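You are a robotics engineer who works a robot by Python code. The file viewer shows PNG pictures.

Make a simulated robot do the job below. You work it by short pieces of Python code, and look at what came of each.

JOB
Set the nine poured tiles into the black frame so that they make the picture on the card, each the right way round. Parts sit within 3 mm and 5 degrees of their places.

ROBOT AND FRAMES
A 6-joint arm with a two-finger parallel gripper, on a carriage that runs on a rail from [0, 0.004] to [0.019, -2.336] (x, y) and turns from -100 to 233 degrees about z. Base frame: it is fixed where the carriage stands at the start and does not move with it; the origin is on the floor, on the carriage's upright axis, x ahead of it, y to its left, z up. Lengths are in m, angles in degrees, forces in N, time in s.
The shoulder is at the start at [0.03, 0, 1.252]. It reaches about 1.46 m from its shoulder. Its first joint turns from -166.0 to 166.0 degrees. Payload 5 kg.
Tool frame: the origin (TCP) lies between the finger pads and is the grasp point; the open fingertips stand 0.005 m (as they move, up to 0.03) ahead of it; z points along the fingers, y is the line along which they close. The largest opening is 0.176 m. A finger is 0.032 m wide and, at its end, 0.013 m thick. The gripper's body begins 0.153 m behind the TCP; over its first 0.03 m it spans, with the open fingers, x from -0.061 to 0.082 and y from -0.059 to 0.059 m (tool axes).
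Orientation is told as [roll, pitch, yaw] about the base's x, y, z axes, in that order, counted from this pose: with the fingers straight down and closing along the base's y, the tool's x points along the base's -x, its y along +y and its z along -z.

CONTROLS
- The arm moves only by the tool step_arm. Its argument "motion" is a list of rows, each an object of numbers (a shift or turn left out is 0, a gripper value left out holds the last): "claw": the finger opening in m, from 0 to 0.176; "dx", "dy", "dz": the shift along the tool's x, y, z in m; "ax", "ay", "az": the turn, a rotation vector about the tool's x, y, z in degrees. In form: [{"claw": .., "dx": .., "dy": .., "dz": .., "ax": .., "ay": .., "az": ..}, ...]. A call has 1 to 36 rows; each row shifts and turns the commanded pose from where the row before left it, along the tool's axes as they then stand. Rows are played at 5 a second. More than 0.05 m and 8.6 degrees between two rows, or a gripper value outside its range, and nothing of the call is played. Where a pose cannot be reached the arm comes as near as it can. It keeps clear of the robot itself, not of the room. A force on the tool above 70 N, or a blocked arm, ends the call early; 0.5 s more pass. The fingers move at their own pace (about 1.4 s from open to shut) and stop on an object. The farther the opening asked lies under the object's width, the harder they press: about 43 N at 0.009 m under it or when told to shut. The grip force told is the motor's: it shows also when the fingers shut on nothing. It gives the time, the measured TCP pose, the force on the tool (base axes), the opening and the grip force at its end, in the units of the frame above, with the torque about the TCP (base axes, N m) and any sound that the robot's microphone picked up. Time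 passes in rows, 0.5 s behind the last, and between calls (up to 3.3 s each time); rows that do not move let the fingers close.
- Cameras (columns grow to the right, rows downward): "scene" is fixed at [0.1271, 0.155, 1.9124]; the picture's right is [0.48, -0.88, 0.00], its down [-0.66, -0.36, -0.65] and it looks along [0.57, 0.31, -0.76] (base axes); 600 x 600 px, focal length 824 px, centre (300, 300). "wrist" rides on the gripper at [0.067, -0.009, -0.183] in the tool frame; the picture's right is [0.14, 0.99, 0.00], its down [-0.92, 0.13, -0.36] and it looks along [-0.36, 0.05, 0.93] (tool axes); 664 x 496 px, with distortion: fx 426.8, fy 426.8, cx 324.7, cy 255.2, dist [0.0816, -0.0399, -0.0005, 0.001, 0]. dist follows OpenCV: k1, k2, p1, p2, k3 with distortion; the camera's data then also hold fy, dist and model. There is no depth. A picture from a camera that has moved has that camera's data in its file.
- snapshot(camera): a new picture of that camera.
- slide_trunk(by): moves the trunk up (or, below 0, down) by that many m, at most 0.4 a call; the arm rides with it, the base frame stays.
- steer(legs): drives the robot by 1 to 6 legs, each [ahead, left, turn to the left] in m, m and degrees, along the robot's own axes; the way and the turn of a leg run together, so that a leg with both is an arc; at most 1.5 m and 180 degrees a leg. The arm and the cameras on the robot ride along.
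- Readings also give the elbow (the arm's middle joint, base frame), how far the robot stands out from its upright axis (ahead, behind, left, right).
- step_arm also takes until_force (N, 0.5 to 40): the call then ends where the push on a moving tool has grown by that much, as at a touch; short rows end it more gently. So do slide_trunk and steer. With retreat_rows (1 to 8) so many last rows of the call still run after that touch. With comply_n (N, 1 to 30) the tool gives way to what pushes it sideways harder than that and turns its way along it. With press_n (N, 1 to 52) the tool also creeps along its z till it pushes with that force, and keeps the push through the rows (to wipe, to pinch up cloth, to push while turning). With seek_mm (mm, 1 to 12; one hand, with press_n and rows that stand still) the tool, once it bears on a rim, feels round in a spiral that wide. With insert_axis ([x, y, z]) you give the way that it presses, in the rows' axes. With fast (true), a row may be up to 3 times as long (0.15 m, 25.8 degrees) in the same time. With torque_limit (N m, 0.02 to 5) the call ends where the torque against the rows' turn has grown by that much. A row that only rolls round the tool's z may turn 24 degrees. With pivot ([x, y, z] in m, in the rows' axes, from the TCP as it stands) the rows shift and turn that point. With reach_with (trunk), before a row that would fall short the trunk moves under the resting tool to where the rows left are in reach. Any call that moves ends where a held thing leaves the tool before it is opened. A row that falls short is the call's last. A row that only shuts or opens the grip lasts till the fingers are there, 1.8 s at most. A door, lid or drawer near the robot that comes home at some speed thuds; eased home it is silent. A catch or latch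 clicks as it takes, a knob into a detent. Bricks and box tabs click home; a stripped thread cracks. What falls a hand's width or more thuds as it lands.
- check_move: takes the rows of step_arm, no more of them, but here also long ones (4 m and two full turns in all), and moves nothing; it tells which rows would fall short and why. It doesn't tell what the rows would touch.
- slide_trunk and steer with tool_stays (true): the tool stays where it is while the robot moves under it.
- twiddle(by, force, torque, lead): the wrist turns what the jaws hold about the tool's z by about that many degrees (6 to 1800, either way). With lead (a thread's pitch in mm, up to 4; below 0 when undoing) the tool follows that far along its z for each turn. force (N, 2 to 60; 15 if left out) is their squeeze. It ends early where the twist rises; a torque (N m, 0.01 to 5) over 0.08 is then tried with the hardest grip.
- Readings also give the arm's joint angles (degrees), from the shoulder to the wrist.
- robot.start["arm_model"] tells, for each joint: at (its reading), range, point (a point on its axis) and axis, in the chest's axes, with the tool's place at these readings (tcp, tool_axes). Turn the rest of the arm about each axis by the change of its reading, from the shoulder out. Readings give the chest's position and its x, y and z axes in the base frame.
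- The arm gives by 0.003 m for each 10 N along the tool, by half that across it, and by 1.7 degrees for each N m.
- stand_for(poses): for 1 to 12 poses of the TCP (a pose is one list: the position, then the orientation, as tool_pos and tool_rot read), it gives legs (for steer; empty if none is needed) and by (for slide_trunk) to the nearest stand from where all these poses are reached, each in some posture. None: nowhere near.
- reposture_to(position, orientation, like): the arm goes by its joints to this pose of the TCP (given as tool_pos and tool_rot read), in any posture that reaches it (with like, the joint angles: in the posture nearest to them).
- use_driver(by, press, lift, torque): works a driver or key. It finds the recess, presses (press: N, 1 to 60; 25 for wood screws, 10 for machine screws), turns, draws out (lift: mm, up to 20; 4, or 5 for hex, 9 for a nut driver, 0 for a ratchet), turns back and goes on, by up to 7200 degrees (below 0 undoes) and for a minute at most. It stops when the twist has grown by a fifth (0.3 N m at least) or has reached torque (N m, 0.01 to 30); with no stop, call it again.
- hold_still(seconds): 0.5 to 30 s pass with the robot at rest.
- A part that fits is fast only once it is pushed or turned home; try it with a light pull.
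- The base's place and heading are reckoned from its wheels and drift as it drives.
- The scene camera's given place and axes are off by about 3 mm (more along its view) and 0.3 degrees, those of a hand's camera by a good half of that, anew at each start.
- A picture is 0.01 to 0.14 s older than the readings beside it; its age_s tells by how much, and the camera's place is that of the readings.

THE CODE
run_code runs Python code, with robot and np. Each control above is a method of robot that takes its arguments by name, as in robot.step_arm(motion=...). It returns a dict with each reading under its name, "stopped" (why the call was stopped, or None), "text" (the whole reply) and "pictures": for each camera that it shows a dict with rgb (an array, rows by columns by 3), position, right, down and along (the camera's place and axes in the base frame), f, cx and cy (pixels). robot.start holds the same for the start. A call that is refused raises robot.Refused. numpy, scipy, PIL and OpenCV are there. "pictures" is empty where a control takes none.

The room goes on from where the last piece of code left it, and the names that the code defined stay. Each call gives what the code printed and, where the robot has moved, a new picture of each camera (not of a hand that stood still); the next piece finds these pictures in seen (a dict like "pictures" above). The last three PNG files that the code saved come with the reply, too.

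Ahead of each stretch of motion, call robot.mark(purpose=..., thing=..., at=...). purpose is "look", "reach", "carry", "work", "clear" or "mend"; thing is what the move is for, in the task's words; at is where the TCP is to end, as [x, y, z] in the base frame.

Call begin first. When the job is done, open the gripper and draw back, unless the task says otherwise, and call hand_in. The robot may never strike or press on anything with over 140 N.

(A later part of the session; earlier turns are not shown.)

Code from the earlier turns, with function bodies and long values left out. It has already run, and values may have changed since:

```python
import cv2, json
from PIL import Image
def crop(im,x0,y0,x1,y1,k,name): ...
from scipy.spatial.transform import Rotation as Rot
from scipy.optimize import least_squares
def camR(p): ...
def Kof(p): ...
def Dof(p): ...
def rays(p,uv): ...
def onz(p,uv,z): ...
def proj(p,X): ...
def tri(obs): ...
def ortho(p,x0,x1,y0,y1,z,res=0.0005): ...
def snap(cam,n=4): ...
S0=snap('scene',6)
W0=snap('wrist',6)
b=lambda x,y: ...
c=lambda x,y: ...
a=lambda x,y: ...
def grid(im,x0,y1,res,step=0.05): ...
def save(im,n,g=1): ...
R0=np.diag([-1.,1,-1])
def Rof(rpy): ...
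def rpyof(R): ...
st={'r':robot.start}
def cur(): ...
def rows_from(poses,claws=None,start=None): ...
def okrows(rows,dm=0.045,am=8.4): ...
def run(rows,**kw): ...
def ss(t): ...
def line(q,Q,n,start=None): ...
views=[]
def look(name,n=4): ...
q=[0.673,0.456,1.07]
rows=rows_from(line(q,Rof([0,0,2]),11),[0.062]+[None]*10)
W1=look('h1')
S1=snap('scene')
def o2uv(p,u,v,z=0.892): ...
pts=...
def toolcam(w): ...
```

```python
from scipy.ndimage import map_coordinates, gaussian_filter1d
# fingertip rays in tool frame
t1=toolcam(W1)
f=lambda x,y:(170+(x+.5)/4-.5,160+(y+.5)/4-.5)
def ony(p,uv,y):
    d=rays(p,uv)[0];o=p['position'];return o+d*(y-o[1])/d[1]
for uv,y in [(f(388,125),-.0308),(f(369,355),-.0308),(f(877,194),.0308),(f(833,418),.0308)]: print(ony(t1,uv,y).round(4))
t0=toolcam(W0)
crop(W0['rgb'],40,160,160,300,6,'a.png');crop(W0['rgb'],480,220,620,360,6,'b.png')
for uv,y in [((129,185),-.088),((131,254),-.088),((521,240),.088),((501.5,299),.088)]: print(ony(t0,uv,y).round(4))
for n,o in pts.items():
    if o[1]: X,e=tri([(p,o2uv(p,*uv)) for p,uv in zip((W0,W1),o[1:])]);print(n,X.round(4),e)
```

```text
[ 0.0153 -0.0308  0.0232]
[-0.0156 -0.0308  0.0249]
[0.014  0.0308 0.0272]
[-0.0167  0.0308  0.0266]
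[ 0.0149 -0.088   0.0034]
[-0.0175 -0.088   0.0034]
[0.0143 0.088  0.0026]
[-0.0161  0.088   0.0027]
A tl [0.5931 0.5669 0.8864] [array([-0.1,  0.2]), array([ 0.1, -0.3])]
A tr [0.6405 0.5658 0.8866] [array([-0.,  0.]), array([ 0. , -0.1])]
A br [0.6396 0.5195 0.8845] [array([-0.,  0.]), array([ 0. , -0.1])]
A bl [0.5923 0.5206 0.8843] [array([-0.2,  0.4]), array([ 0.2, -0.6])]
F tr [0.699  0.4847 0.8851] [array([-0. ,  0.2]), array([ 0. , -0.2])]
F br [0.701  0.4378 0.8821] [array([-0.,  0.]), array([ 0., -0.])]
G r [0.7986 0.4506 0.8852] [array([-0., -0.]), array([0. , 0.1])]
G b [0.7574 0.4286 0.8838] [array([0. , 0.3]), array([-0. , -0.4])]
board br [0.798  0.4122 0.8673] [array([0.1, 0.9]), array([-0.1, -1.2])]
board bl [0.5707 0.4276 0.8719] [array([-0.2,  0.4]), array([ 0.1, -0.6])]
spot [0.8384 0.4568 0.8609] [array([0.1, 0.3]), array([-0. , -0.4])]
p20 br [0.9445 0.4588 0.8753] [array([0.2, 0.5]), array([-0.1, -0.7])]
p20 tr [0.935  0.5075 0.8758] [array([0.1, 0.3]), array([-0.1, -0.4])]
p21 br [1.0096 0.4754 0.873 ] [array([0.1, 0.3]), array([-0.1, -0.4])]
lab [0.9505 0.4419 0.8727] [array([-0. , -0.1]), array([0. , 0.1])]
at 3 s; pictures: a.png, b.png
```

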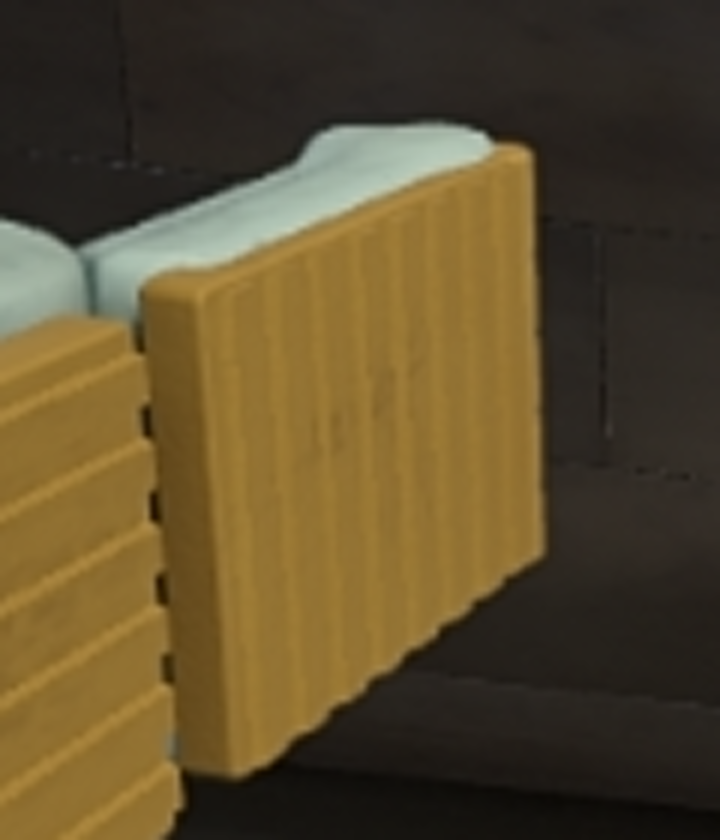

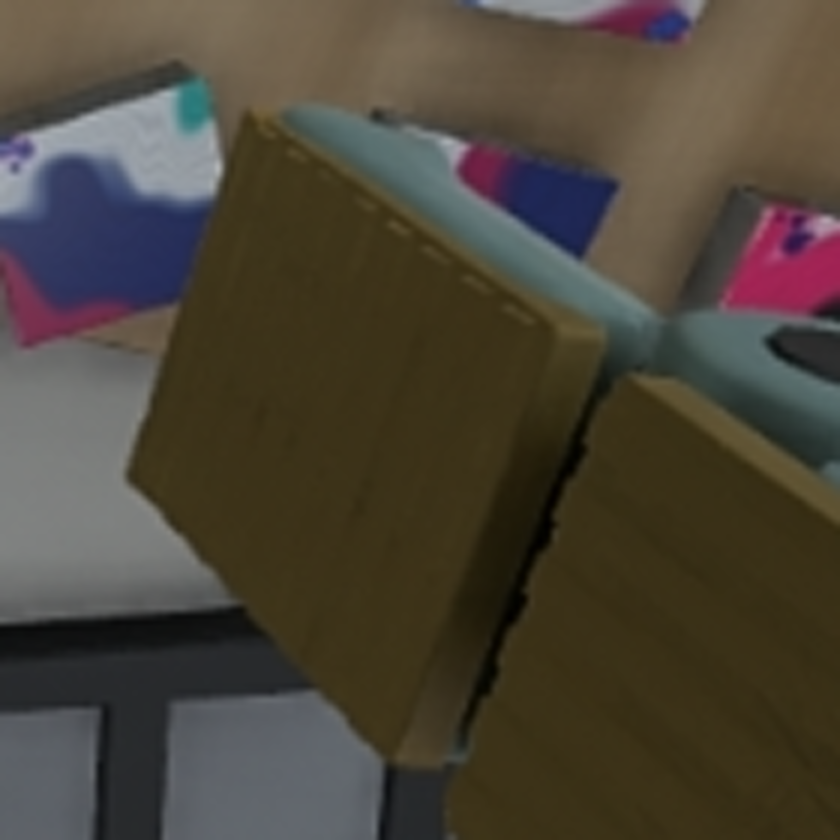

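```python
from scipy.sparse import lil_matrix
def rz(a): a=np.radians(a);return np.array([[np.cos(a),-np.sin(a),0],[np.sin(a),np.cos(a),0],[0,0,1]])
def rv(v): return Rot.from_rotvec(np.array(v,float),degrees=True).as_matrix()
# params in mm / degrees
P={'mount':np.zeros(6),'scam':np.zeros(6),'tile':np.array([47.5,12.,884.]),
 'frame':np.array([962.,555.,876.,14.,64.,51.,5.]),'ftilt':np.zeros(2),'fout':np.array([103.,103.,103.]),
 't02':np.array([616.4,543.2,-1.]),'t21':np.array([691.,538,-3.]),'t00':np.array([768.,531,85.]),'t01':np.array([773.,609,177.]),
 't11':np.array([611.,465,178.]),'t20':np.array([676.5,460.5,92.]),'t22':np.array([766.,456,211.]),
 't10':np.array([698.7,675.5,51.,884.,-7.,0.]),'t12':np.array([612.,679.,-25.,881.,-6.,0.])}
Mp=np.array([0.0663,-0.0092,-0.1831]);MR=Rot.from_matrix([camR(toolcam(w)) for w in views]).mean().as_matrix()
S0['name']='S0'
def toolpose(w):
    if 'avg' not in w:
        R2=camR(w)@MR.T;R=Rot.from_matrix([R2,w['tR']]).mean().as_matrix()
        w['avg']=((np.array(w['position'])-R2@Mp+w['tp'])/2,R)
    return w['avg']
def tpose(w,P):
    p,R=toolpose(w);e=P.get('v_'+w['name'],np.zeros(6));return p+e[:3]/1000,rv(e[3:])@R
def mkcam(w,pos,R):
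    c=dict(w);c['position']=pos;c['right'],c['down'],c['along']=R.T;return c
def tcam(w,P): return mkcam(w,Mp+P['mount'][:3]/1000,rv(P['mount'][3:])@MR)
def cam(w,P):
    if 'tp' in w:
        p,R=tpose(w,P);return mkcam(w,p+R@(Mp+P['mount'][:3]/1000),R@rv(P['mount'][3:])@MR)
    return mkcam(w,np.array(w['position'])+P['scam'][:3]/1000,rv(P['scam'][3:])@camR(w))
SQ=np.array([[-1,-1,0],[1,-1,0],[1,1,0],[-1,1,0.]]);NR=np.array([[0,-1,0],[1,0,0],[0,1,0],[-1,0,0.]])
def tilepose(k,P):
    v=P[k]
    if len(v)==3: return np.array([v[0],v[1],P['tile'][2] if k[0]=='t' else P['setz'][0]])/1000,rz(v[2])
    return np.array([v[0],v[1],v[3]])/1000,rv([v[4],v[5],0])@rz(v[2])
def framepose(P): v=P['frame'];return v[:3]/1000,rv([*P['ftilt'],0])@rz(v[3])
def pocket(k,P):
    c,R=framepose(P);r_,c_=int(k[-2]),int(k[-1]);return c+R@np.array([c_-1,1-r_,0])*P['frame'][4]/1000,R
def verts(k,P):
    if k[0] in 'ts':
        c,R=tilepose(k,P);top=c+SQ@R.T*P['tile'][0]/2000;return np.r_[top,top-R[:,2]*P['tile'][1]/1000],R
    if k[0]=='p':
        c,R=pocket(k,P);top=c+SQ@R.T*P['frame'][5]/2000;return np.r_[top,top-R[:,2]*P['frame'][6]/1000],R
    if k=='out':
        c,R=framepose(P);a,b_,d=P['fout']/1000;top=c+np.array([[-a,-d,0],[a,-d,0],[a,b_,0],[-a,b_,0]])@R.T;return np.r_[top,top-R[:,2]*.012],R
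def edges(k,P,c):
    V,R=verts(k,P);o=c['position'];E=[]
    for i in range(4):
        j=(i+1)%4;n=R@NR[i];m=(V[i]+V[j])/2;facing=(o-m)@n>0
        uv=proj(c,V[[i,j,i+4]]);t=uv[1]-uv[0];t=t/(np.linalg.norm(t)+1e-9);wd=abs(t[0]*(uv[2]-uv[0])[1]-t[1]*(uv[2]-uv[0])[0])
        if k[0] in 'ts':
            if not facing: E.append((i,j))
            elif wd>3.0: E+=[(i,j)]+([(i+4,j+4)] if k[0]=='t' else [])
        elif k[0]=='p': E.append((i,j) if facing else (i+4,j+4))
        elif k=='out' and not facing and i!=0: E.append((i,j))
    return V,E
def fmask(w):
    m=np.zeros(w['rgb'].shape[:2],np.uint8)
    if 'tp' not in w:
        for pl in w.get('polys',[]): cv2.fillPoly(m,[np.int32(pl)],1)
        return m
    cv2.fillPoly(m,[np.int32([[0,452],[400,490],[400,496],[0,496]])],1)
    if w['opening']>0.15:
        cv2.fillPoly(m,[np.int32([[519,234],[590,264],[664,275],[664,460],[635,452],[497,302]])],1);return m
    c=tcam(w,P);h=w['opening']/2
    def box(x,y0,y1,z0,z1):
        X=np.array([[a,b_,d] for a in(-x,x) for b_ in(y0,y1) for d in(z0,z1)]);uv=proj(c,X);uv=uv[uv[:,0]>-9e3]
        cv2.fillConvexPoly(m,cv2.convexHull(np.int32(uv)),1)
    for s_ in(-1,1):
        box(.018,s_*(h-.002),s_*(h+.016),.030,-.05);box(.02,s_*h,s_*(h+.029),.002,-.025);box(.02,s_*h,s_*(h+.029),-.04,-.075);box(.02,s_*(h-.004),s_*(h+.026),-.06,-.13)
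    if w.get('held'): box(.027,-.026,.026,.018,.038)
    return m
def edgefind(img,A,B,rad,sig=0.7):
    t=B-A;t/=np.linalg.norm(t,axis=1)[:,None];n=np.c_[-t[:,1],t[:,0]]
    s_=np.arange(-rad-2,rad+2.01,.25);tt=np.array([-1.5,-.5,.5,1.5])
    G=A[:,None,None]+n[:,None,None]*s_[None,:,None,None]+t[:,None,None]*tt[None,None,:,None]
    pr=np.stack([map_coordinates(img[...,ch],[G[...,1],G[...,0]],order=1,mode='nearest').mean(2) for ch in range(3)],-1)
    g=gaussian_filter1d(pr,sig*4,axis=1,order=1)*4
    Y=g@np.array([.299,.587,.114]);mag=np.sqrt(Y**2+0.15*((g-Y[...,None])**2).sum(-1))[:,8:-8];s_=s_[8:-8]
    i=mag.argmax(1);ok=(i>0)&(i<len(s_)-1);i=np.clip(i,1,len(s_)-2);ar=np.arange(len(i))
    a,b_,c_=mag[ar,i-1],mag[ar,i],mag[ar,i+1];off=s_[i]+.25*np.clip(.5*(a-c_)/(a-2*b_+c_-1e-9),-1,1)
    return A+n*off[:,None],n,ok&(b_>4)
def measure(w,P,rad):
    c=cam(w,P);m=fmask(w);img=w['rgb'].astype(float);H_,W_=m.shape;obs={}
    ms=m.copy()
    for k in w['objs']:
        if k[0]=='s':
            uv=proj(c,verts(k,P)[0])
            if uv.min()>-9e3: cv2.fillConvexPoly(ms,cv2.convexHull(np.int32(uv)),1)
    ms=cv2.dilate(ms,np.ones((5,5),np.uint8))
    for k in w['objs']:
        V,E=edges(k,P,c);L=[]
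        for i,j in E:
            t=np.linspace(.12,.88,8 if k!='out' else 20);X=V[i]+t[:,None]*(V[j]-V[i]);A=proj(c,X);B=proj(c,X+.01*(V[j]-V[i]))
            g=(A[:,0]>6)&(A[:,0]<W_-7)&(A[:,1]>6)&(A[:,1]<H_-7)
            g[g]=(m if k[0]=='s' else ms)[A[g,1].astype(int),A[g,0].astype(int)]==0
            if g.sum()<2: continue
            uv,n,ok=edgefind(img,A[g],B[g],rad)
            L+=[(i,j,a,*u,*nn) for a,u,nn in zip(t[g][ok],uv[ok],n[ok])]
        if L: obs[k]=np.array(L)
    w['obs']=obs
def vres(w,P,VV=None):
    if not w['obs']: return np.zeros(0)
    X=[]
    for k,o in w['obs'].items():
        V=VV[k] if VV else verts(k,P)[0];a=V[o[:,0].astype(int)];X.append(a+o[:,2:3]*(V[o[:,1].astype(int)]-a))
    O=np.concatenate(list(w['obs'].values()))
    return ((proj(cam(w,P),np.concatenate(X))-O[:,3:5])*O[:,5:7]).sum(1)
PRI={'mount':np.array([1.5,1.5,2.5,.2,.2,.2]),'scam':np.array([4,4,5,.35,.35,.35]),'ftilt':np.array([.05,.05])}
def prior(k): return np.array([.2,.2,.2,.06,.06,.06]) if k[:2]=='v_' else PRI.get(k)
def BA(vs,keys,rads=(3,2,1.5),extra=None,sig=0.6,remeasure=None):
    for w in vs:
        if 'tp' in w: P.setdefault('v_'+w['name'],np.zeros(6))
    keys=list(keys)+['v_'+w['name'] for w in vs if 'tp' in w]
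    ix=np.cumsum([0]+[len(P[k]) for k in keys])
    def un(x):
        Q=dict(P);Q.update({k:x[ix[i]:ix[i+1]] for i,k in enumerate(keys)});return Q
    def rob(r): return np.sign(r)*np.sqrt(np.log1p((r/.5)**2))*.5/sig
    def fun(x):
        Q=un(x);VV={k:verts(k,Q)[0] for k in set(sum([list(w['obs']) for w in vs],[]))}
        return np.concatenate([rob(vres(w,Q,VV)) for w in vs]+[Q[k]/prior(k) for k in keys if prior(k) is not None]+[(x-x0)/30]+([extra(Q)] if extra else []))
    for rad in rads:
        for w in (vs if remeasure is None else remeasure): measure(w,P,rad)
        x0=np.concatenate([P[k] for k in keys]);sol=least_squares(fun,x0,max_nfev=8,diff_step=None,x_scale='jac');P.update({k:v.copy() for k,v in un(sol.x).items()})
    sd=np.sqrt(np.diag(np.linalg.inv(sol.jac.T@sol.jac)))
    for w in vs: r=vres(w,P);print(w['name'],len(r),'med %.2f'%np.median(abs(r)),end='; ')
    print()
    return {k:sd[ix[i]:ix[i+1]] for i,k in enumerate(keys)}
def show(sd,skipv=False):
    for k in sd:
        if not(skipv and k[:2]=='v_'): print(k,P[k].round(2),'+-',sd[k].round(2))
def overlay(w,name,k=2,box=None,g=1.3):
    c=cam(w,P);im=cv2.resize(np.clip(w['rgb']*g,0,255).astype(np.uint8),None,fx=k,fy=k,interpolation=cv2.INTER_CUBIC)
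    for o in w['objs']:
        V,E=edges(o,P,c)
        for i,j in E:
            uv=proj(c,V[i]+np.linspace(0,1,6)[:,None]*(V[j]-V[i]))
            if uv.min()>-9e3: cv2.polylines(im,[np.int32(((uv+.5)*k-.5)*16)],False,(255,60,0),1,cv2.LINE_AA,4)
    if box: im=im[box[1]*k:box[3]*k,box[0]*k:box[2]*k]
    save(im,name)
np.set_printoptions(suppress=True,linewidth=160)
IDS=['%d%d'%(r,c) for r in range(3) for c in range(3)]
objs=['t'+i for i in IDS]+['p'+i for i in IDS]+['out']
S0['polys']=[[[385,275],[405,258],[450,250],[480,160],[600,160],[600,430],[385,360]]]
for w in(S0,W0,W1):w['objs']=list(objs)
# start values for the cameras from the hand-picked points
names=list(pts)
def f0(x):
    Q=dict(P);Q['mount']=x[:6];Q['scam']=x[6:12];cs=[cam(w,Q) for w in(S0,W0,W1)];r=[x[:6]/PRI['mount'],x[6:12]/PRI['scam']]
    for i,n in enumerate(names):
        for c_,w,uv in zip(cs,(S0,W0,W1),pts[n]):
            if uv:r.append((proj(c_,x[12+3*i:15+3*i]/1000)[0]-o2uv(w,*uv))/.6)
    return np.concatenate(r)
x0=np.r_[np.zeros(12),np.concatenate([tri([(p,o2uv(p,*uv)) for p,uv in zip((S0,W0,W1),pts[n]) if uv])[0]*1000 for n in names])]
sol=least_squares(f0,x0);print(sol.x[:12].round(2),np.std(sol.fun))
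XX={n:sol.x[12+3*i:15+3*i] for i,n in enumerate(names)}
for n in names:print(n,XX[n].round(1))
P['mount']=sol.x[:6].copy();P['scam']=sol.x[6:12].copy()
```

```text
[ 0.34 -0.17 -0.61  0.06 -0.   -0.03  2.8   0.77 -2.37  0.1   0.07  0.23] 0.4776836991645814
A tl [592.2 567.8 883.3]
A tr [640.  566.3 884.6]
A br [639.1 519.2 883.9]
A bl [591.6 520.4 883.1]
F tr [698.7 484.6 884.5]
F br [700.5 437.4 882.5]
G r [798.1 450.6 885.8]
G b [757.2 428.3 883.6]
I t [599.7 712.5 872.6]
I r [642.6 693.  872.3]
I b [623.6 652.9 878.9]
I l [580.4 673.4 878. ]
H t [697.4 713.5 874.4]
H r [734.4 685.7 875. ]
H b [703.2 649.2 883.8]
H l [666.8 678.  881.2]
board br [798.2 411.8 867.3]
board bl [570.2 427.  872.3]
spot [838.7 456.5 860.3]
p20 br [945.4 458.6 874.2]
p20 tr [935.6 507.7 874.8]
p21 br [1010.7  475.2  871.8]
p01 tr [965.8 646.5 877.4]
lab [950.9 441.7 871.9]
at 3 s; pictures: none, as the robot has not moved
```

```python
cS=cam(S0,P)
def fromS(uvs,z): return np.array([onz(cS,o2uv(S0,*uv),z)[0] for uv in uvs]).mean(0)*1000
P['tile']=np.array([47.3,12,883.6])
for k,uv in {'t02':(225,628),'t21':(375,638),'t00':(526,650),'t01':(538,492),'t11':(214,784),'t20':(345,792),'t22':(529,793)}.items():
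    P[k][:2]=fromS([uv],.8836)[:2]
for k,L in(('t12','I'),('t10','H')):
    m=np.mean([XX[L+' '+a_] for a_ in 'trbl'],0);P[k][[0,1,3]]=m;P[k][4]=-8
P['frame'][:3]=fromS([(903,614)],.875)
sd=BA([S0,W0,W1],['mount','scam','tile','frame','fout']+['t'+i for i in IDS],rads=(3,2.5,2,1.5))
show(sd)
overlay(W1,'a.png',3,(240,30,664,496));overlay(W0,'b.png',3,(400,60,664,496));overlay(S0,'c.png',4,(110,210,430,510))
```

```text
S0 611 med 0.10; start 413 med 0.09; h1 374 med 0.11; 
mount [ 0.23 -0.3  -0.45  0.17  0.1   0.05] +- [1.4  1.41 2.24 0.08 0.09 0.1 ]
scam [ 2.17  2.43 -1.69  0.07  0.16  0.  ] +- [1.79 2.3  2.93 0.1  0.09 0.11]
tile [ 47.44  12.18 882.2 ] +- [0.12 0.18 2.44]
frame [963.89 553.55 873.47  13.41  64.01  49.44   2.13] +- [1.74 1.82 2.5  0.12 0.13 0.16 0.22]
fout [103.96 103.66  98.69] +- [ 0.35  0.3  30.  ]
t00 [766.33 531.9   82.65] +- [1.64 1.65 0.78]
t01 [771.55 610.24 175.61] +- [1.67 1.71 0.83]
t02 [615.01 542.94  -1.06] +- [1.54 1.57 0.37]
t10 [699.9  680.75  50.22 878.06  -9.71   0.7 ] +- [1.64 1.82 0.53 2.72 0.69 0.68]
t11 [609.4  464.25 175.81] +- [1.53 1.53 0.38]
t12 [609.97 680.55 -26.42 878.84 -11.57   0.77] +- [1.58 1.73 0.45 2.59 0.48 0.61]
t20 [674.83 459.59  92.41] +- [1.56 1.55 0.46]
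t21 [690.71 537.3   -3.78] +- [1.58 1.61 0.58]
t22 [766.95 459.06 207.57] +- [1.63 1.6  0.5 ]
v_start [ 0.02 -0.04 -0.02 -0.03 -0.01  0.04] +- [0.19 0.2  0.19 0.05 0.05 0.05]
v_h1 [-0.02  0.04  0.03  0.02  0.02 -0.04] +- [0.19 0.2  0.19 0.05 0.05 0.05]
at 3 s; pictures: a.png, b.png, c.png
```

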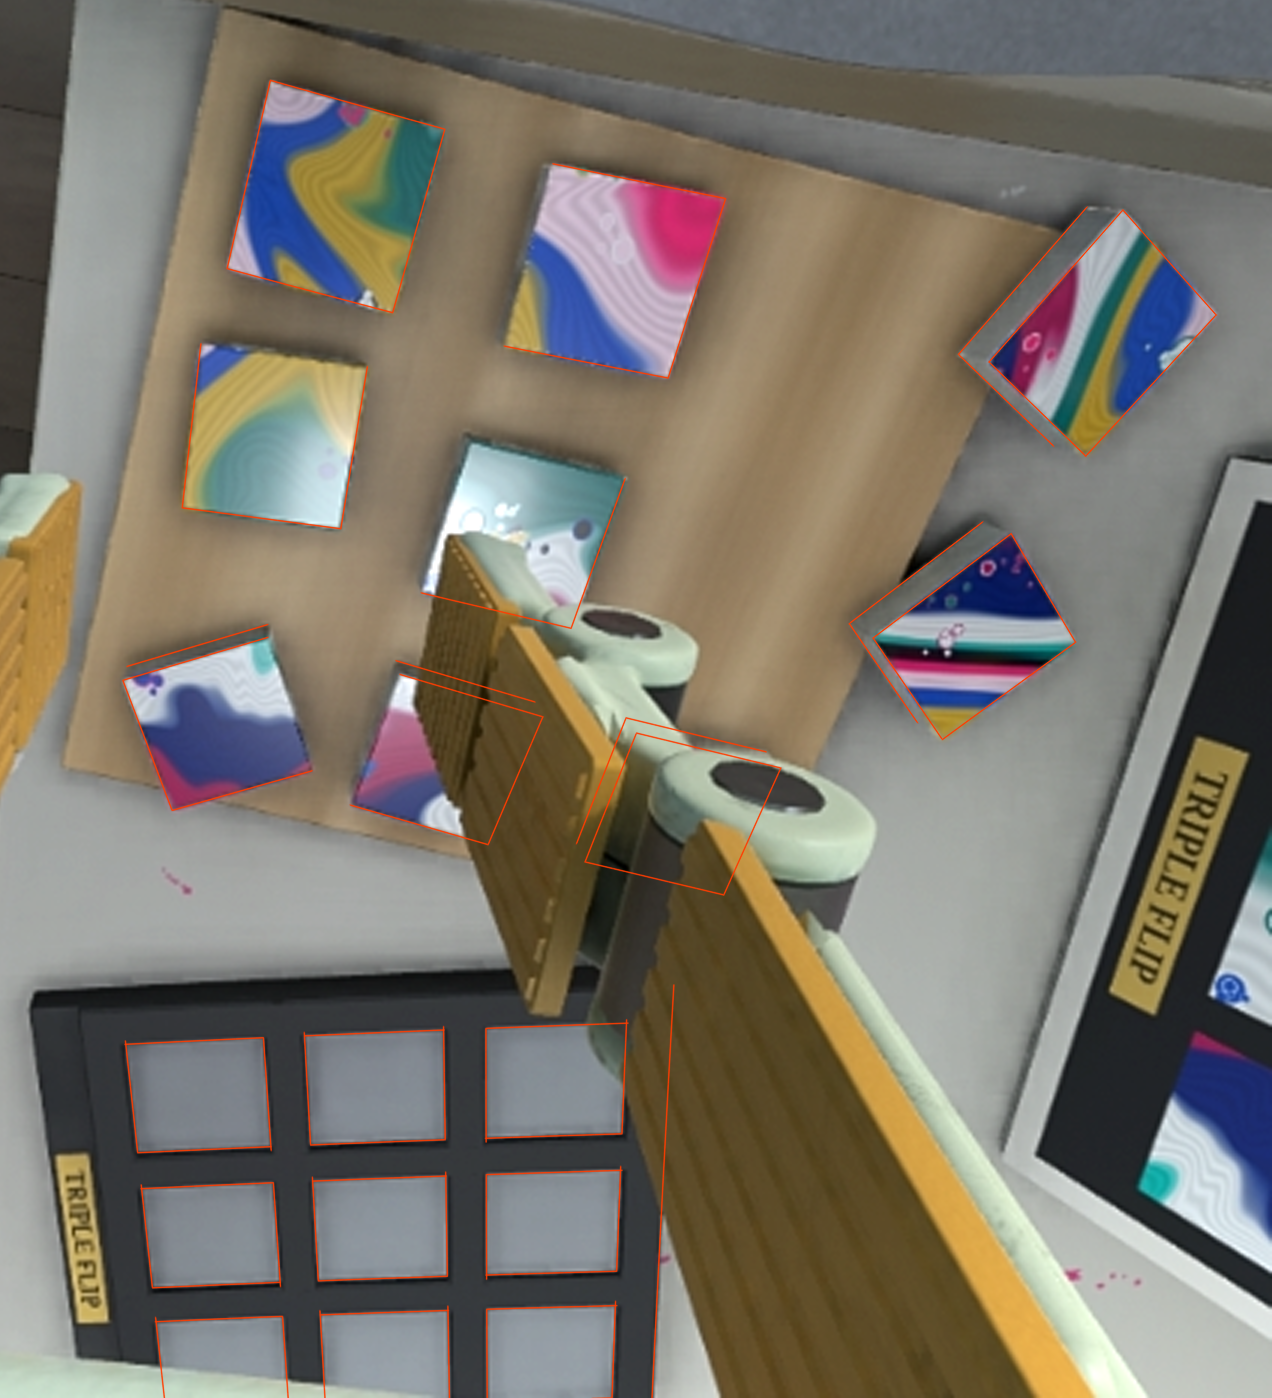

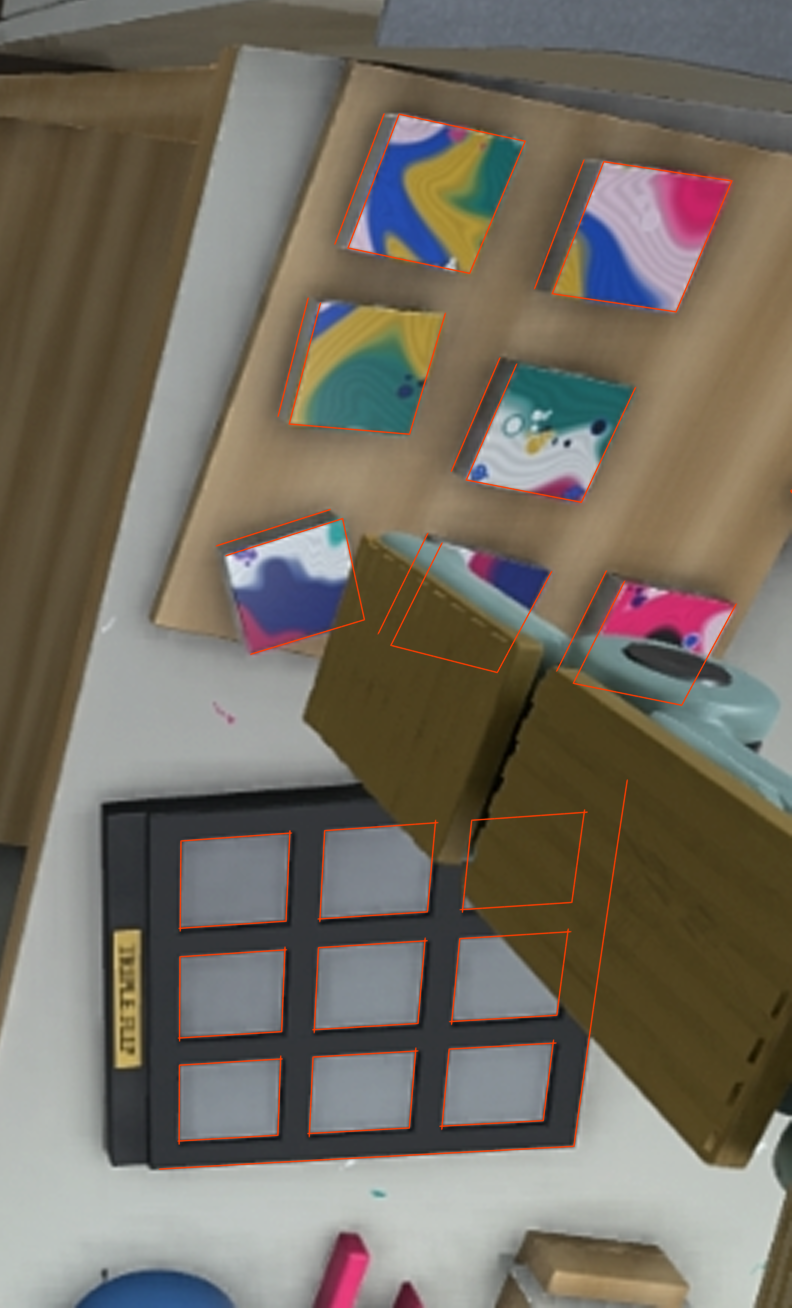

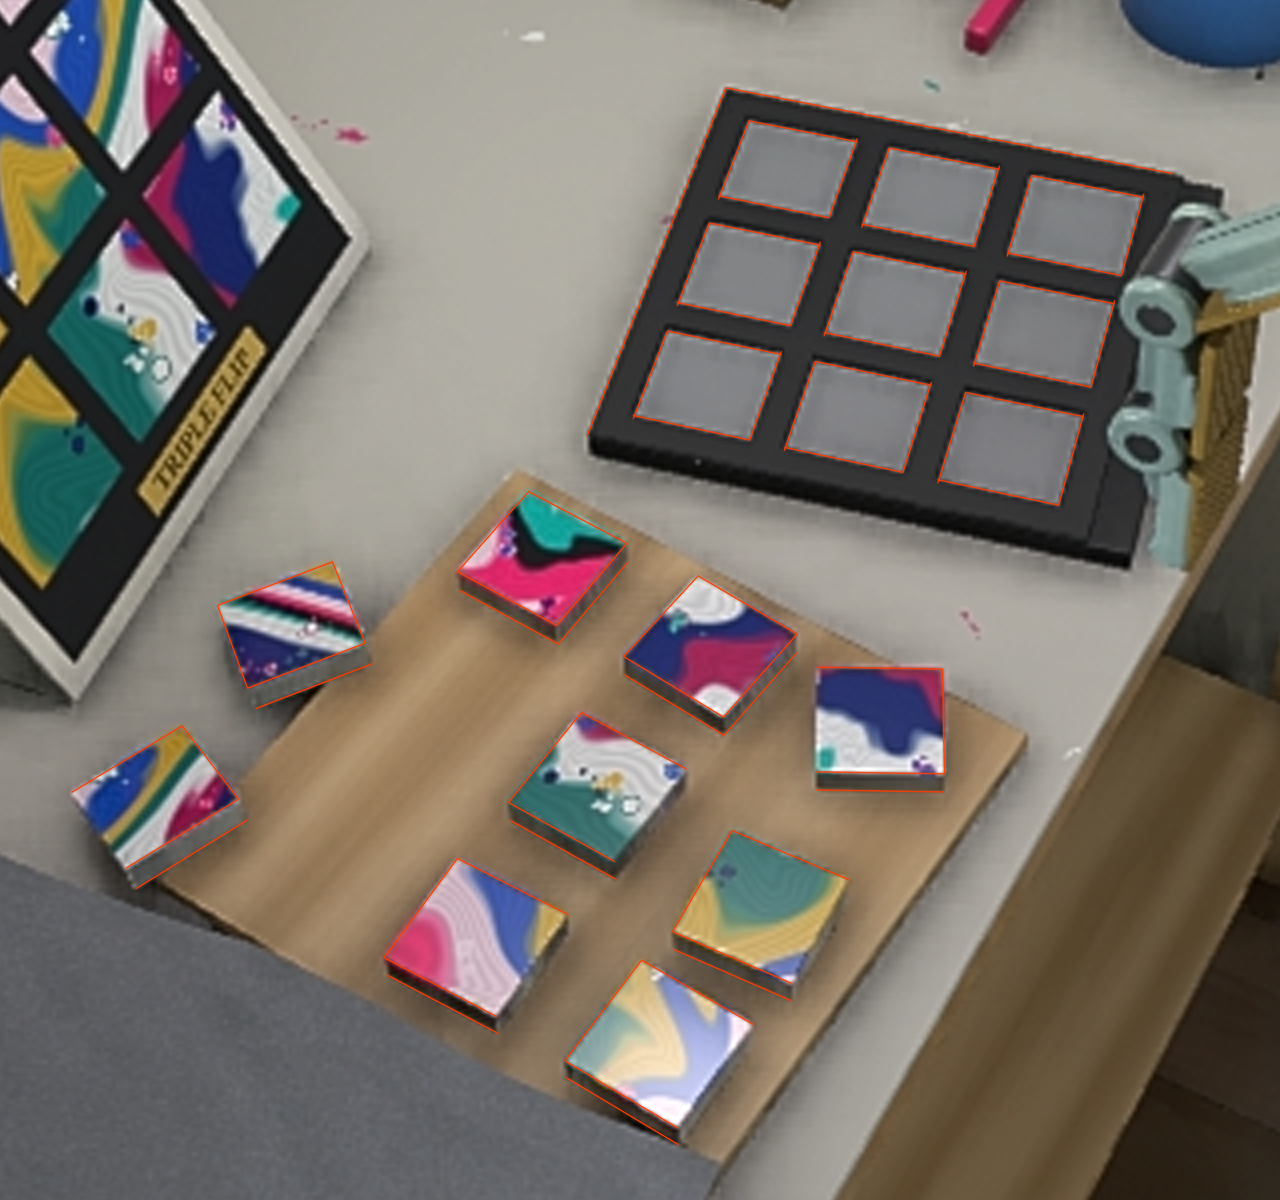

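```python
P['fing']=np.array([15.5,4.5,27.])
fa=lambda x,y:(40+(x+.5)/6-.5,160+(y+.5)/6-.5);fb=lambda x,y:(480+(x+.5)/6-.5,220+(y+.5)/6-.5)
FO=[(fa(535,146),1,-87.95,1),(fa(547,555),-1,-87.95,1),(fb(247,112),1,87.95,1),(fb(125,476),-1,87.95,1),
    (f(388,125),1,-30.8,2),(f(369,355),-1,-30.8,2),(f(877,194),1,30.8,2),(f(833,418),-1,30.8,2)]
def extra(Q):
    c=tcam(W1,Q);X=np.array([[sx*Q['fing'][0],y,Q['fing'][i]] for _,sx,y,i in FO])/1000
    return np.r_[((proj(c,X)-np.array([o[0] for o in FO]))/1.0).ravel(),(Q['fing'][1]-4.7)/0.8]
KEYS=['mount','scam','fing','tile','frame','fout']+['t'+i for i in IDS]
sd=BA([S0,W0,W1],KEYS,rads=(1.5,),extra=extra);show(sd,True)
c,R=tilepose('t20',P)
q=[c[0],c[1],0.94]
run(rows_from(line(q,Rof([0,0,P['t20'][2]-90]),7)))
W2=look('h2');W2['objs']=list(objs)
sd=BA([S0,W0,W1,W2],KEYS,rads=(3,1.5),extra=extra,remeasure=[W2]);show(sd)
overlay(W2,'a.png',2)
```

```text
S0 611 med 0.10; start 413 med 0.09; h1 374 med 0.11; 
mount [0.35 0.59 0.99 0.17 0.09 0.  ] +- [0.36 0.35 0.86 0.08 0.08 0.08]
scam [ 2.17  2.75 -2.74  0.07  0.16  0.05] +- [1.43 2.07 2.43 0.1  0.09 0.09]
fing [15.65  4.52 28.82] +- [0.18 0.75 1.23]
tile [ 47.46  12.18 880.67] +- [0.12 0.18 1.2 ]
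frame [963.79 554.79 871.97  13.45  64.03  49.46   2.13] +- [0.81 0.75 1.31 0.1  0.13 0.16 0.22]
fout [104.01 103.7   98.74] +- [ 0.34  0.3  30.  ]
t00 [766.2  532.97  82.69] +- [0.61 0.59 0.78]
t01 [771.35 611.35 175.68] +- [0.68 0.69 0.83]
t02 [614.81 543.89  -1.02] +- [0.46 0.51 0.37]
t10 [699.63 681.84  50.27 876.51  -9.71   0.68] +- [0.68 0.98 0.52 1.61 0.69 0.68]
t11 [609.28 465.18 175.82] +- [0.43 0.41 0.38]
t12 [609.66 681.57 -26.38 877.29 -11.57   0.75] +- [0.59 0.86 0.44 1.42 0.48 0.61]
t20 [674.72 460.57  92.46] +- [0.47 0.4  0.46]
t21 [690.54 538.32  -3.74] +- [0.52 0.53 0.58]
t22 [766.86 460.11 207.62] +- [0.57 0.46 0.49]
{'stopped': None, 'clock': 4.6, 'tool_pos': [0.6753, 0.4612, 0.9403], 'tool_rot': [0.0, 0.0, 2.1], 'ft_force': [0.1, 0.1, 0.7], 'torque': [0.0, -0.04, 0.01], 'opening': 0.0616, 'finger_force': 0.1, 'joint angles': [-35.6, 47.9, 0.0, 101.1, 0.0, 31.0, 33.5]}
{"joints allow a turn about the tool's z of": [140.0, -200.0]}
S0 611 med 0.10; start 413 med 0.10; h1 374 med 0.12; h2 188 med 0.15; 
mount [ 0.5   0.33  1.08  0.1   0.05 -0.  ] +- [0.33 0.31 0.86 0.06 0.07 0.08]
scam [ 1.19  2.77 -2.07  0.09  0.13  0.05] +- [1.27 1.99 2.26 0.09 0.08 0.09]
fing [15.65  4.53 28.79] +- [0.18 0.75 1.23]
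tile [ 47.51  12.21 880.51] +- [0.09 0.15 1.01]
frame [963.81 555.3  872.79  13.45  64.05  49.46   2.13] +- [0.62 0.6  1.1  0.1  0.1  0.14 0.21]
fout [104.09 103.76  99.8 ] +- [ 0.31  0.27 29.99]
t00 [766.55 533.82  82.82] +- [0.46 0.37 0.49]
t01 [771.81 612.31 175.6 ] +- [0.54 0.49 0.83]
t02 [615.   544.64  -1.05] +- [0.35 0.34 0.25]
t10 [700.01 682.87  50.21 876.36  -9.63   0.51] +- [0.53 0.68 0.36 1.27 0.45 0.52]
t11 [609.48 465.81 175.99] +- [0.32 0.28 0.24]
t12 [609.9  682.54 -26.37 877.13 -11.42   0.72] +- [0.48 0.67 0.45 1.29 0.47 0.61]
t20 [675.09 461.26  92.23] +- [0.34 0.27 0.31]
t21 [690.82 539.2   -3.79] +- [0.38 0.36 0.42]
t22 [767.2  460.8  207.69] +- [0.44 0.32 0.34]
v_start [ 0.05  0.01 -0.03 -0.03 -0.01  0.05] +- [0.19 0.19 0.19 0.05 0.05 0.04]
v_h1 [-0.06  0.24  0.14  0.07  0.   -0.05] +- [0.16 0.17 0.17 0.05 0.04 0.04]
v_h2 [ 0.01 -0.26 -0.1  -0.05  0.01 -0.01] +- [0.17 0.17 0.18 0.05 0.05 0.04]
at 5 s; pictures: scene, wrist, a.png
```

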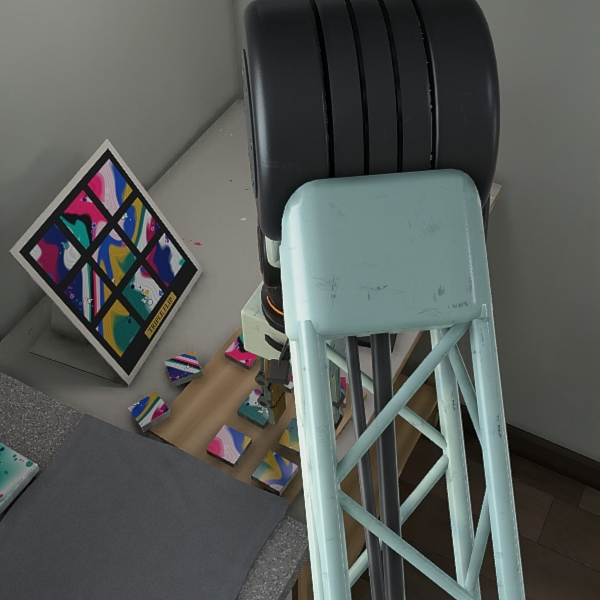

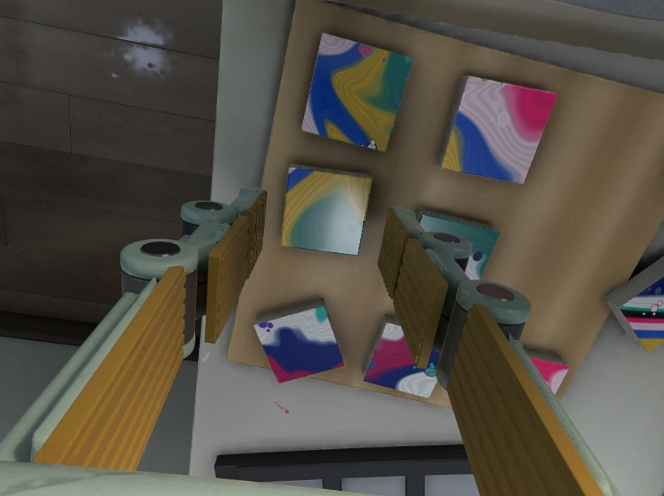

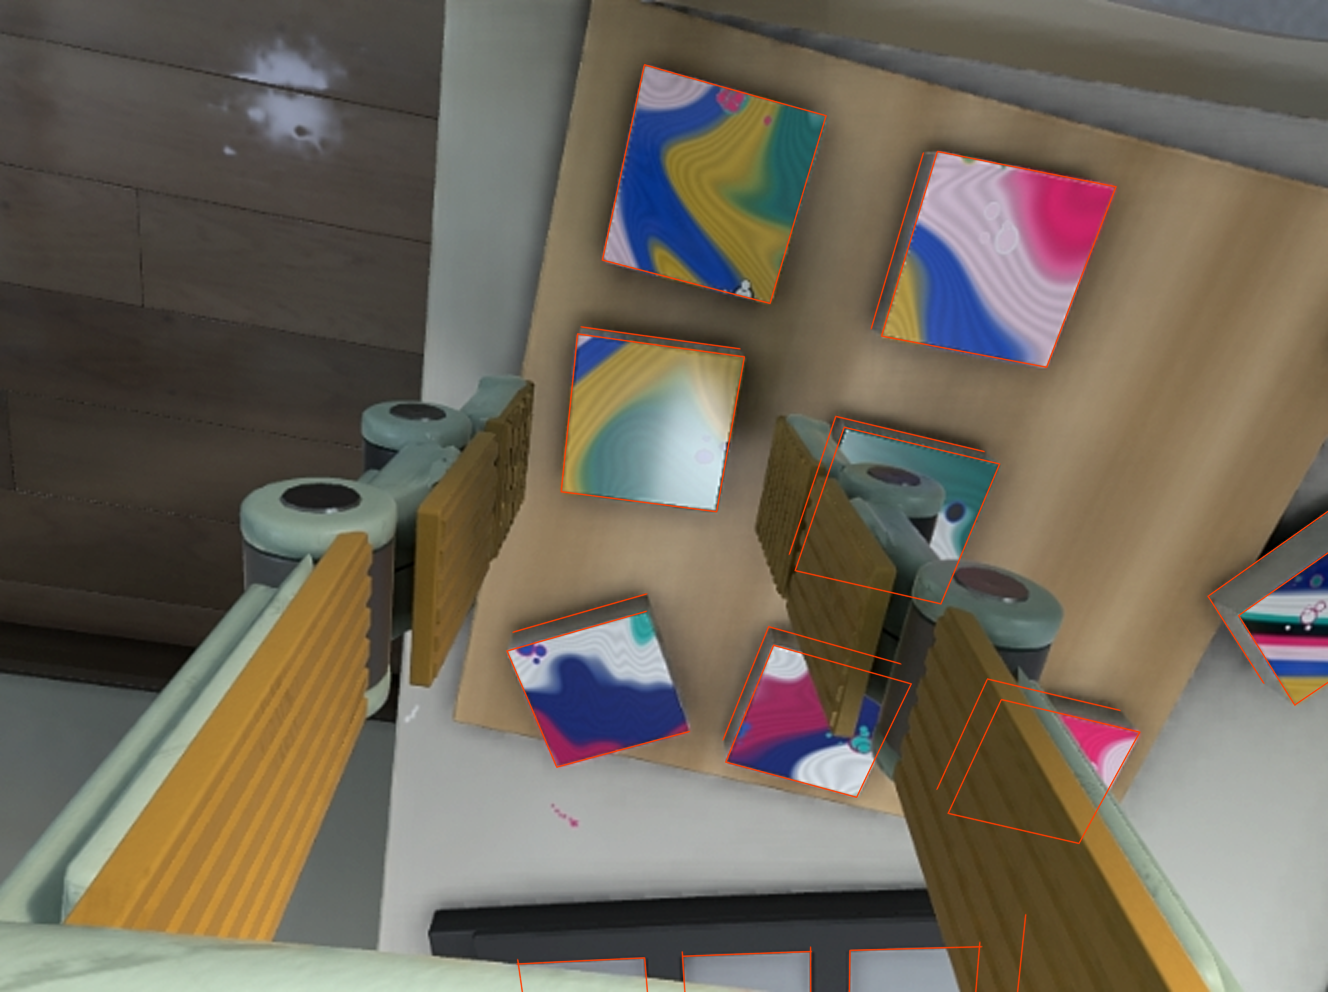

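```python
def here(): 
    w=views[-1]
    return tpose(w,P) if np.allclose(w['tp'],cur()[0]) else cur()
c,R=tilepose('t20',P)
s0=here()
po=line([c[0],c[1],c[2]+0.0225],Rof([0,0,P['t20'][2]-90]),5,s0)
rows=rows_from(po,start=s0)+[{'claw':0.042}]
run(rows)
W3=look('g20');W3['held']=True;W3['objs']=[o for o in objs if o!='t20']
crop(W3['rgb'],200,140,460,340,4,'a.png')
```

```text
{'stopped': None, 'clock': 6.7, 'tool_pos': [0.6759, 0.4611, 0.9039], 'tool_rot': [0.2, 0.2, 2.4], 'ft_force': [-0.6, 0.0, -0.3], 'torque': [0.03, 0.02, 0.0], 'opening': 0.0482, 'finger_force': 23.1, 'joint angles': [-35.5, 50.7, 0.0, 101.1, 0.6, 28.2, 32.4]}
{"joints allow a turn about the tool's z of": [140.0, -200.0]}
at 7 s; pictures: scene, wrist, a.png
```

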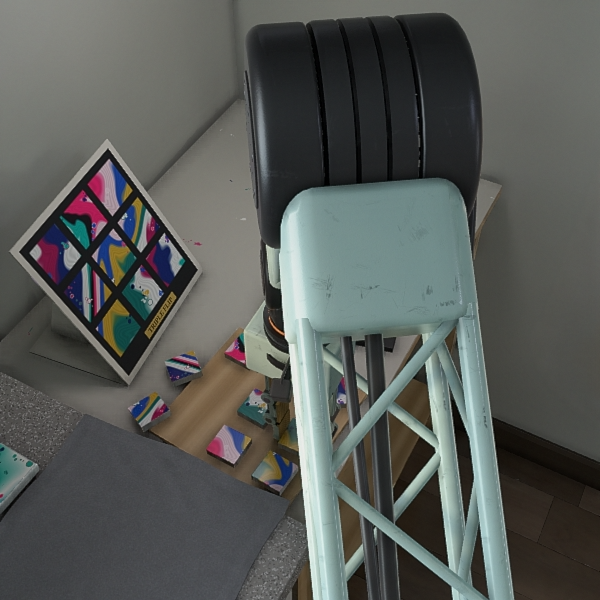

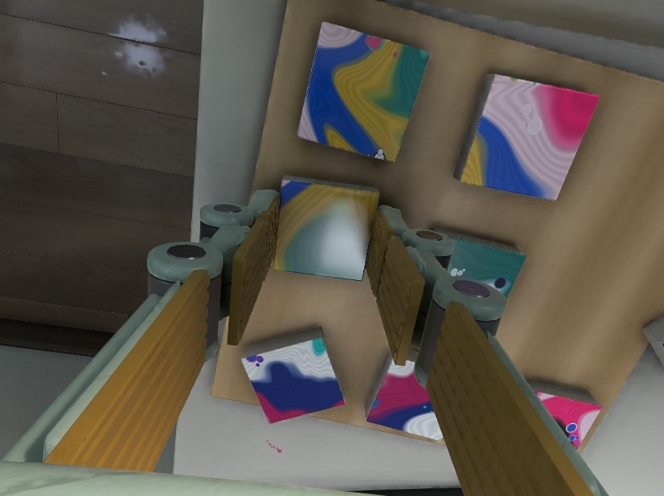

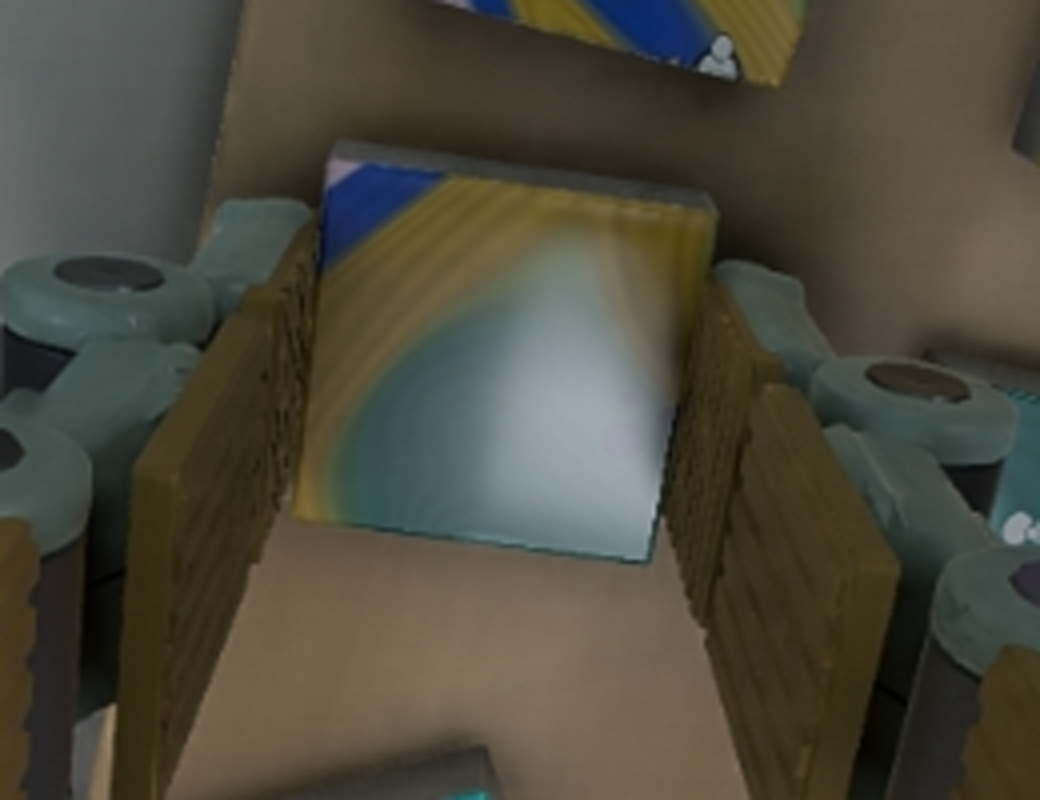

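```python
def trap(t,a=0.25):
    t=np.clip(t,0,1);v=1/(1-a)
    return v*t*t/(2*a) if t<a else (1-v*(1-t)**2/(2*a) if t>1-a else v*(t-a/2))
def split(R,near):
    n=-R[:,2];ax=np.cross([0,0,1],n);s_=np.linalg.norm(ax);tv=ax/(s_+1e-12)*np.degrees(np.arcsin(s_))
    y=rpyof(rv(tv).T@R)[2];return tv,near+(y-near+180)%360-180
def yawnow(): j=st['r']['joint angles'];return -j[0]-j[6]
def arc(q,yaw,ztop,tilt=(0,0,0),start=None,wait=2,claw=None,clawrow=3,nmin=12):
    p,R=start=start if start is not None else here();q=np.array(q,float);tv,y0=split(R,yawnow());tilt=np.array(tilt,float)
    for n in range(nmin,37):
        po=[]
        for i in range(1,n+1):
            h=trap((i-wait)/(n-wait));x=p+(q-p)*h
            x[2]=p[2]+(ztop-p[2])*ss(i/5)+(q[2]-ztop)*ss((i-(n-6))/6)
            po.append((x,rv(tv+(tilt-tv)*h)@rz(y0+(yaw-y0)*h)@R0))
        rows=rows_from(po,[claw if i==clawrow else None for i in range(n)],start)
        if okrows(rows,0.04,8.4): return rows
    raise Exception('too long')
def inhand(w,name=None):
    # tile in the tool frame (flipped so that its top faces +z)
    c=tcam(w,P);v=mkcam({k:w[k] for k in('rgb','f','fy','cx','cy','dist')},R0@c['position'],R0@camR(c));img=w['rgb'].astype(float)
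    x=np.array([0,0,0,-22.5,0,0]);
    def V(x): Q=dict(P);Q['th']=x;return verts('th',Q)[0]
    E=[(0,1),(1,2),(2,3),(3,0),(7,4)]
    for rad,EE in((6,[(1,2)]),(2,E),(1.5,E)):
        O=[];vv=V(x)
        for i,j in EE:
            t=np.linspace(.04,.96,24);X=vv[i]+t[:,None]*(vv[j]-vv[i]);uv,n,ok=edgefind(img,proj(v,X),proj(v,X+.01*(vv[j]-vv[i])),rad)
            O+=[(i,j,a_,*u,*nn) for a_,u,nn in zip(t[ok],uv[ok],n[ok])]
        O=np.array(O)
        def fun(x):
            vv=V(x);a_=vv[O[:,0].astype(int)];r=((proj(v,a_+O[:,2:3]*(vv[O[:,1].astype(int)]-a_))-O[:,3:5])*O[:,5:7]).sum(1)
            return np.r_[np.sign(r)*np.sqrt(np.log1p((r/.5)**2))*.7,x[0]/5,x[1]/.5,x[2]/.5,(x[3]+22.5)/1.0,x[4]/.7,x[5]/.7]
        x=least_squares(fun,x).x
    print('in hand x,y,th,z,tilt',x.round(2),len(O),np.median(abs(fun(x)[:-6])).round(2))
    if name:
        k=3;im=cv2.resize(np.clip(w['rgb']*1.4,0,255).astype(np.uint8),None,fx=k,fy=k,interpolation=cv2.INTER_CUBIC)
        for u in proj(v,V(x)[[0,1,2,3,4,7]]): cv2.circle(im,tuple(np.int32((u+.5)*k)),2,(255,0,0),-1)
        save(im[60*k:420*k,130*k:530*k],name)
    Q=dict(P);Q['th']=x;c_,R_=tilepose('th',Q);return R0@c_,R0@R_
VS=[S0,W0,W1,W2,W3];measure(W3,P,2)
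inhand(W3)
pc,pR=pocket('20',P)
robot.mark(purpose='carry',thing='bottom-left tile (green and gold)',at=[float(pc[0]),float(pc[1]),0.905])
rows=arc([pc[0],pc[1],0.928],P['frame'][3]-90,0.96);print(len(rows),robot.check_move(motion=rows)['text'])
run(rows)
objs.remove('t20')
W=look('c20');W['held']=True;W['objs']=list(objs);VS.append(W)
sd=BA(VS,KEYS,rads=(3,1.5),extra=extra,remeasure=[W,W3]);show(sd)
inhand(W,'b.png');overlay(W,'a.png',2)
```

```text
in hand x,y,th,z,tilt [  0.19   0.27   0.06 -24.33  -0.25  -0.1 ] 97 0.22
15 every row is in reach
{'stopped': None, 'clock': 10.2, 'tool_pos': [0.9151, 0.4771, 0.9273], 'tool_rot': [0.2, 0.2, -76.3], 'ft_force': [0.1, -0.6, -0.6], 'torque': [-0.03, 0.01, -0.01], 'opening': 0.0482, 'finger_force': 22.7, 'joint angles': [-28.3, 63.3, 0.0, 63.2, 0.2, 53.3, 104.5]}
{"joints allow a turn about the tool's z of": [60.0, -270.0]}
S0 611 med 0.11; start 413 med 0.09; h1 374 med 0.10; h2 188 med 0.17; g20 119 med 0.17; c20 221 med 0.07; 
mount [0.31 0.52 1.03 0.12 0.1  0.01] +- [0.27 0.26 0.85 0.05 0.04 0.06]
scam [ 2.1   3.96 -1.5   0.06  0.2   0.01] +- [1.15 1.82 2.13 0.09 0.07 0.07]
fing [15.65  4.55 28.84] +- [0.18 0.75 1.21]
tile [ 47.57  12.16 880.4 ] +- [0.06 0.13 0.87]
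frame [963.01 554.98 873.11  13.43  63.92  49.32   2.13] +- [0.28 0.3  0.89 0.07 0.07 0.08 0.14]
fout [103.87 103.64  99.38] +- [ 0.14  0.25 29.97]
t00 [766.49 533.97  82.82] +- [0.26 0.21 0.32]
t01 [771.67 612.37 175.52] +- [0.43 0.34 0.82]
t02 [614.87 544.89  -1.14] +- [0.28 0.26 0.18]
t10 [699.91 682.91  50.16 876.38  -9.82   0.55] +- [0.45 0.58 0.35 1.15 0.44 0.51]
t11 [609.28 465.99 175.95] +- [0.24 0.24 0.18]
t12 [609.84 682.75 -26.41 877.05 -11.51   0.75] +- [0.41 0.59 0.44 1.17 0.47 0.6 ]
t20 [674.97 461.42  92.23] +- [0.23 0.21 0.3 ]
t21 [690.73 539.38  -4.02] +- [0.27 0.25 0.37]
t22 [767.09 460.85 207.68] +- [0.21 0.18 0.23]
v_start [ 0.14  0.1  -0.08 -0.01 -0.01  0.06] +- [0.18 0.18 0.19 0.04 0.04 0.03]
v_h1 [-0.04  0.27  0.17  0.08  0.01 -0.08] +- [0.14 0.16 0.17 0.04 0.04 0.03]
v_h2 [-0.1  -0.23 -0.01 -0.04  0.02 -0.03] +- [0.12 0.13 0.15 0.05 0.05 0.04]
v_g20 [-0.09 -0.08 -0.45 -0.04 -0.01  0.04] +- [0.13 0.14 0.15 0.05 0.05 0.04]
v_c20 [ 0.09 -0.07  0.37  0.01 -0.02  0.  ] +- [0.18 0.18 0.17 0.06 0.05 0.04]
in hand x,y,th,z,tilt [ -0.24  -0.22  -0.23 -21.82   0.13   0.19] 112 0.27
at 10 s; pictures: scene, wrist, b.png, a.png
```

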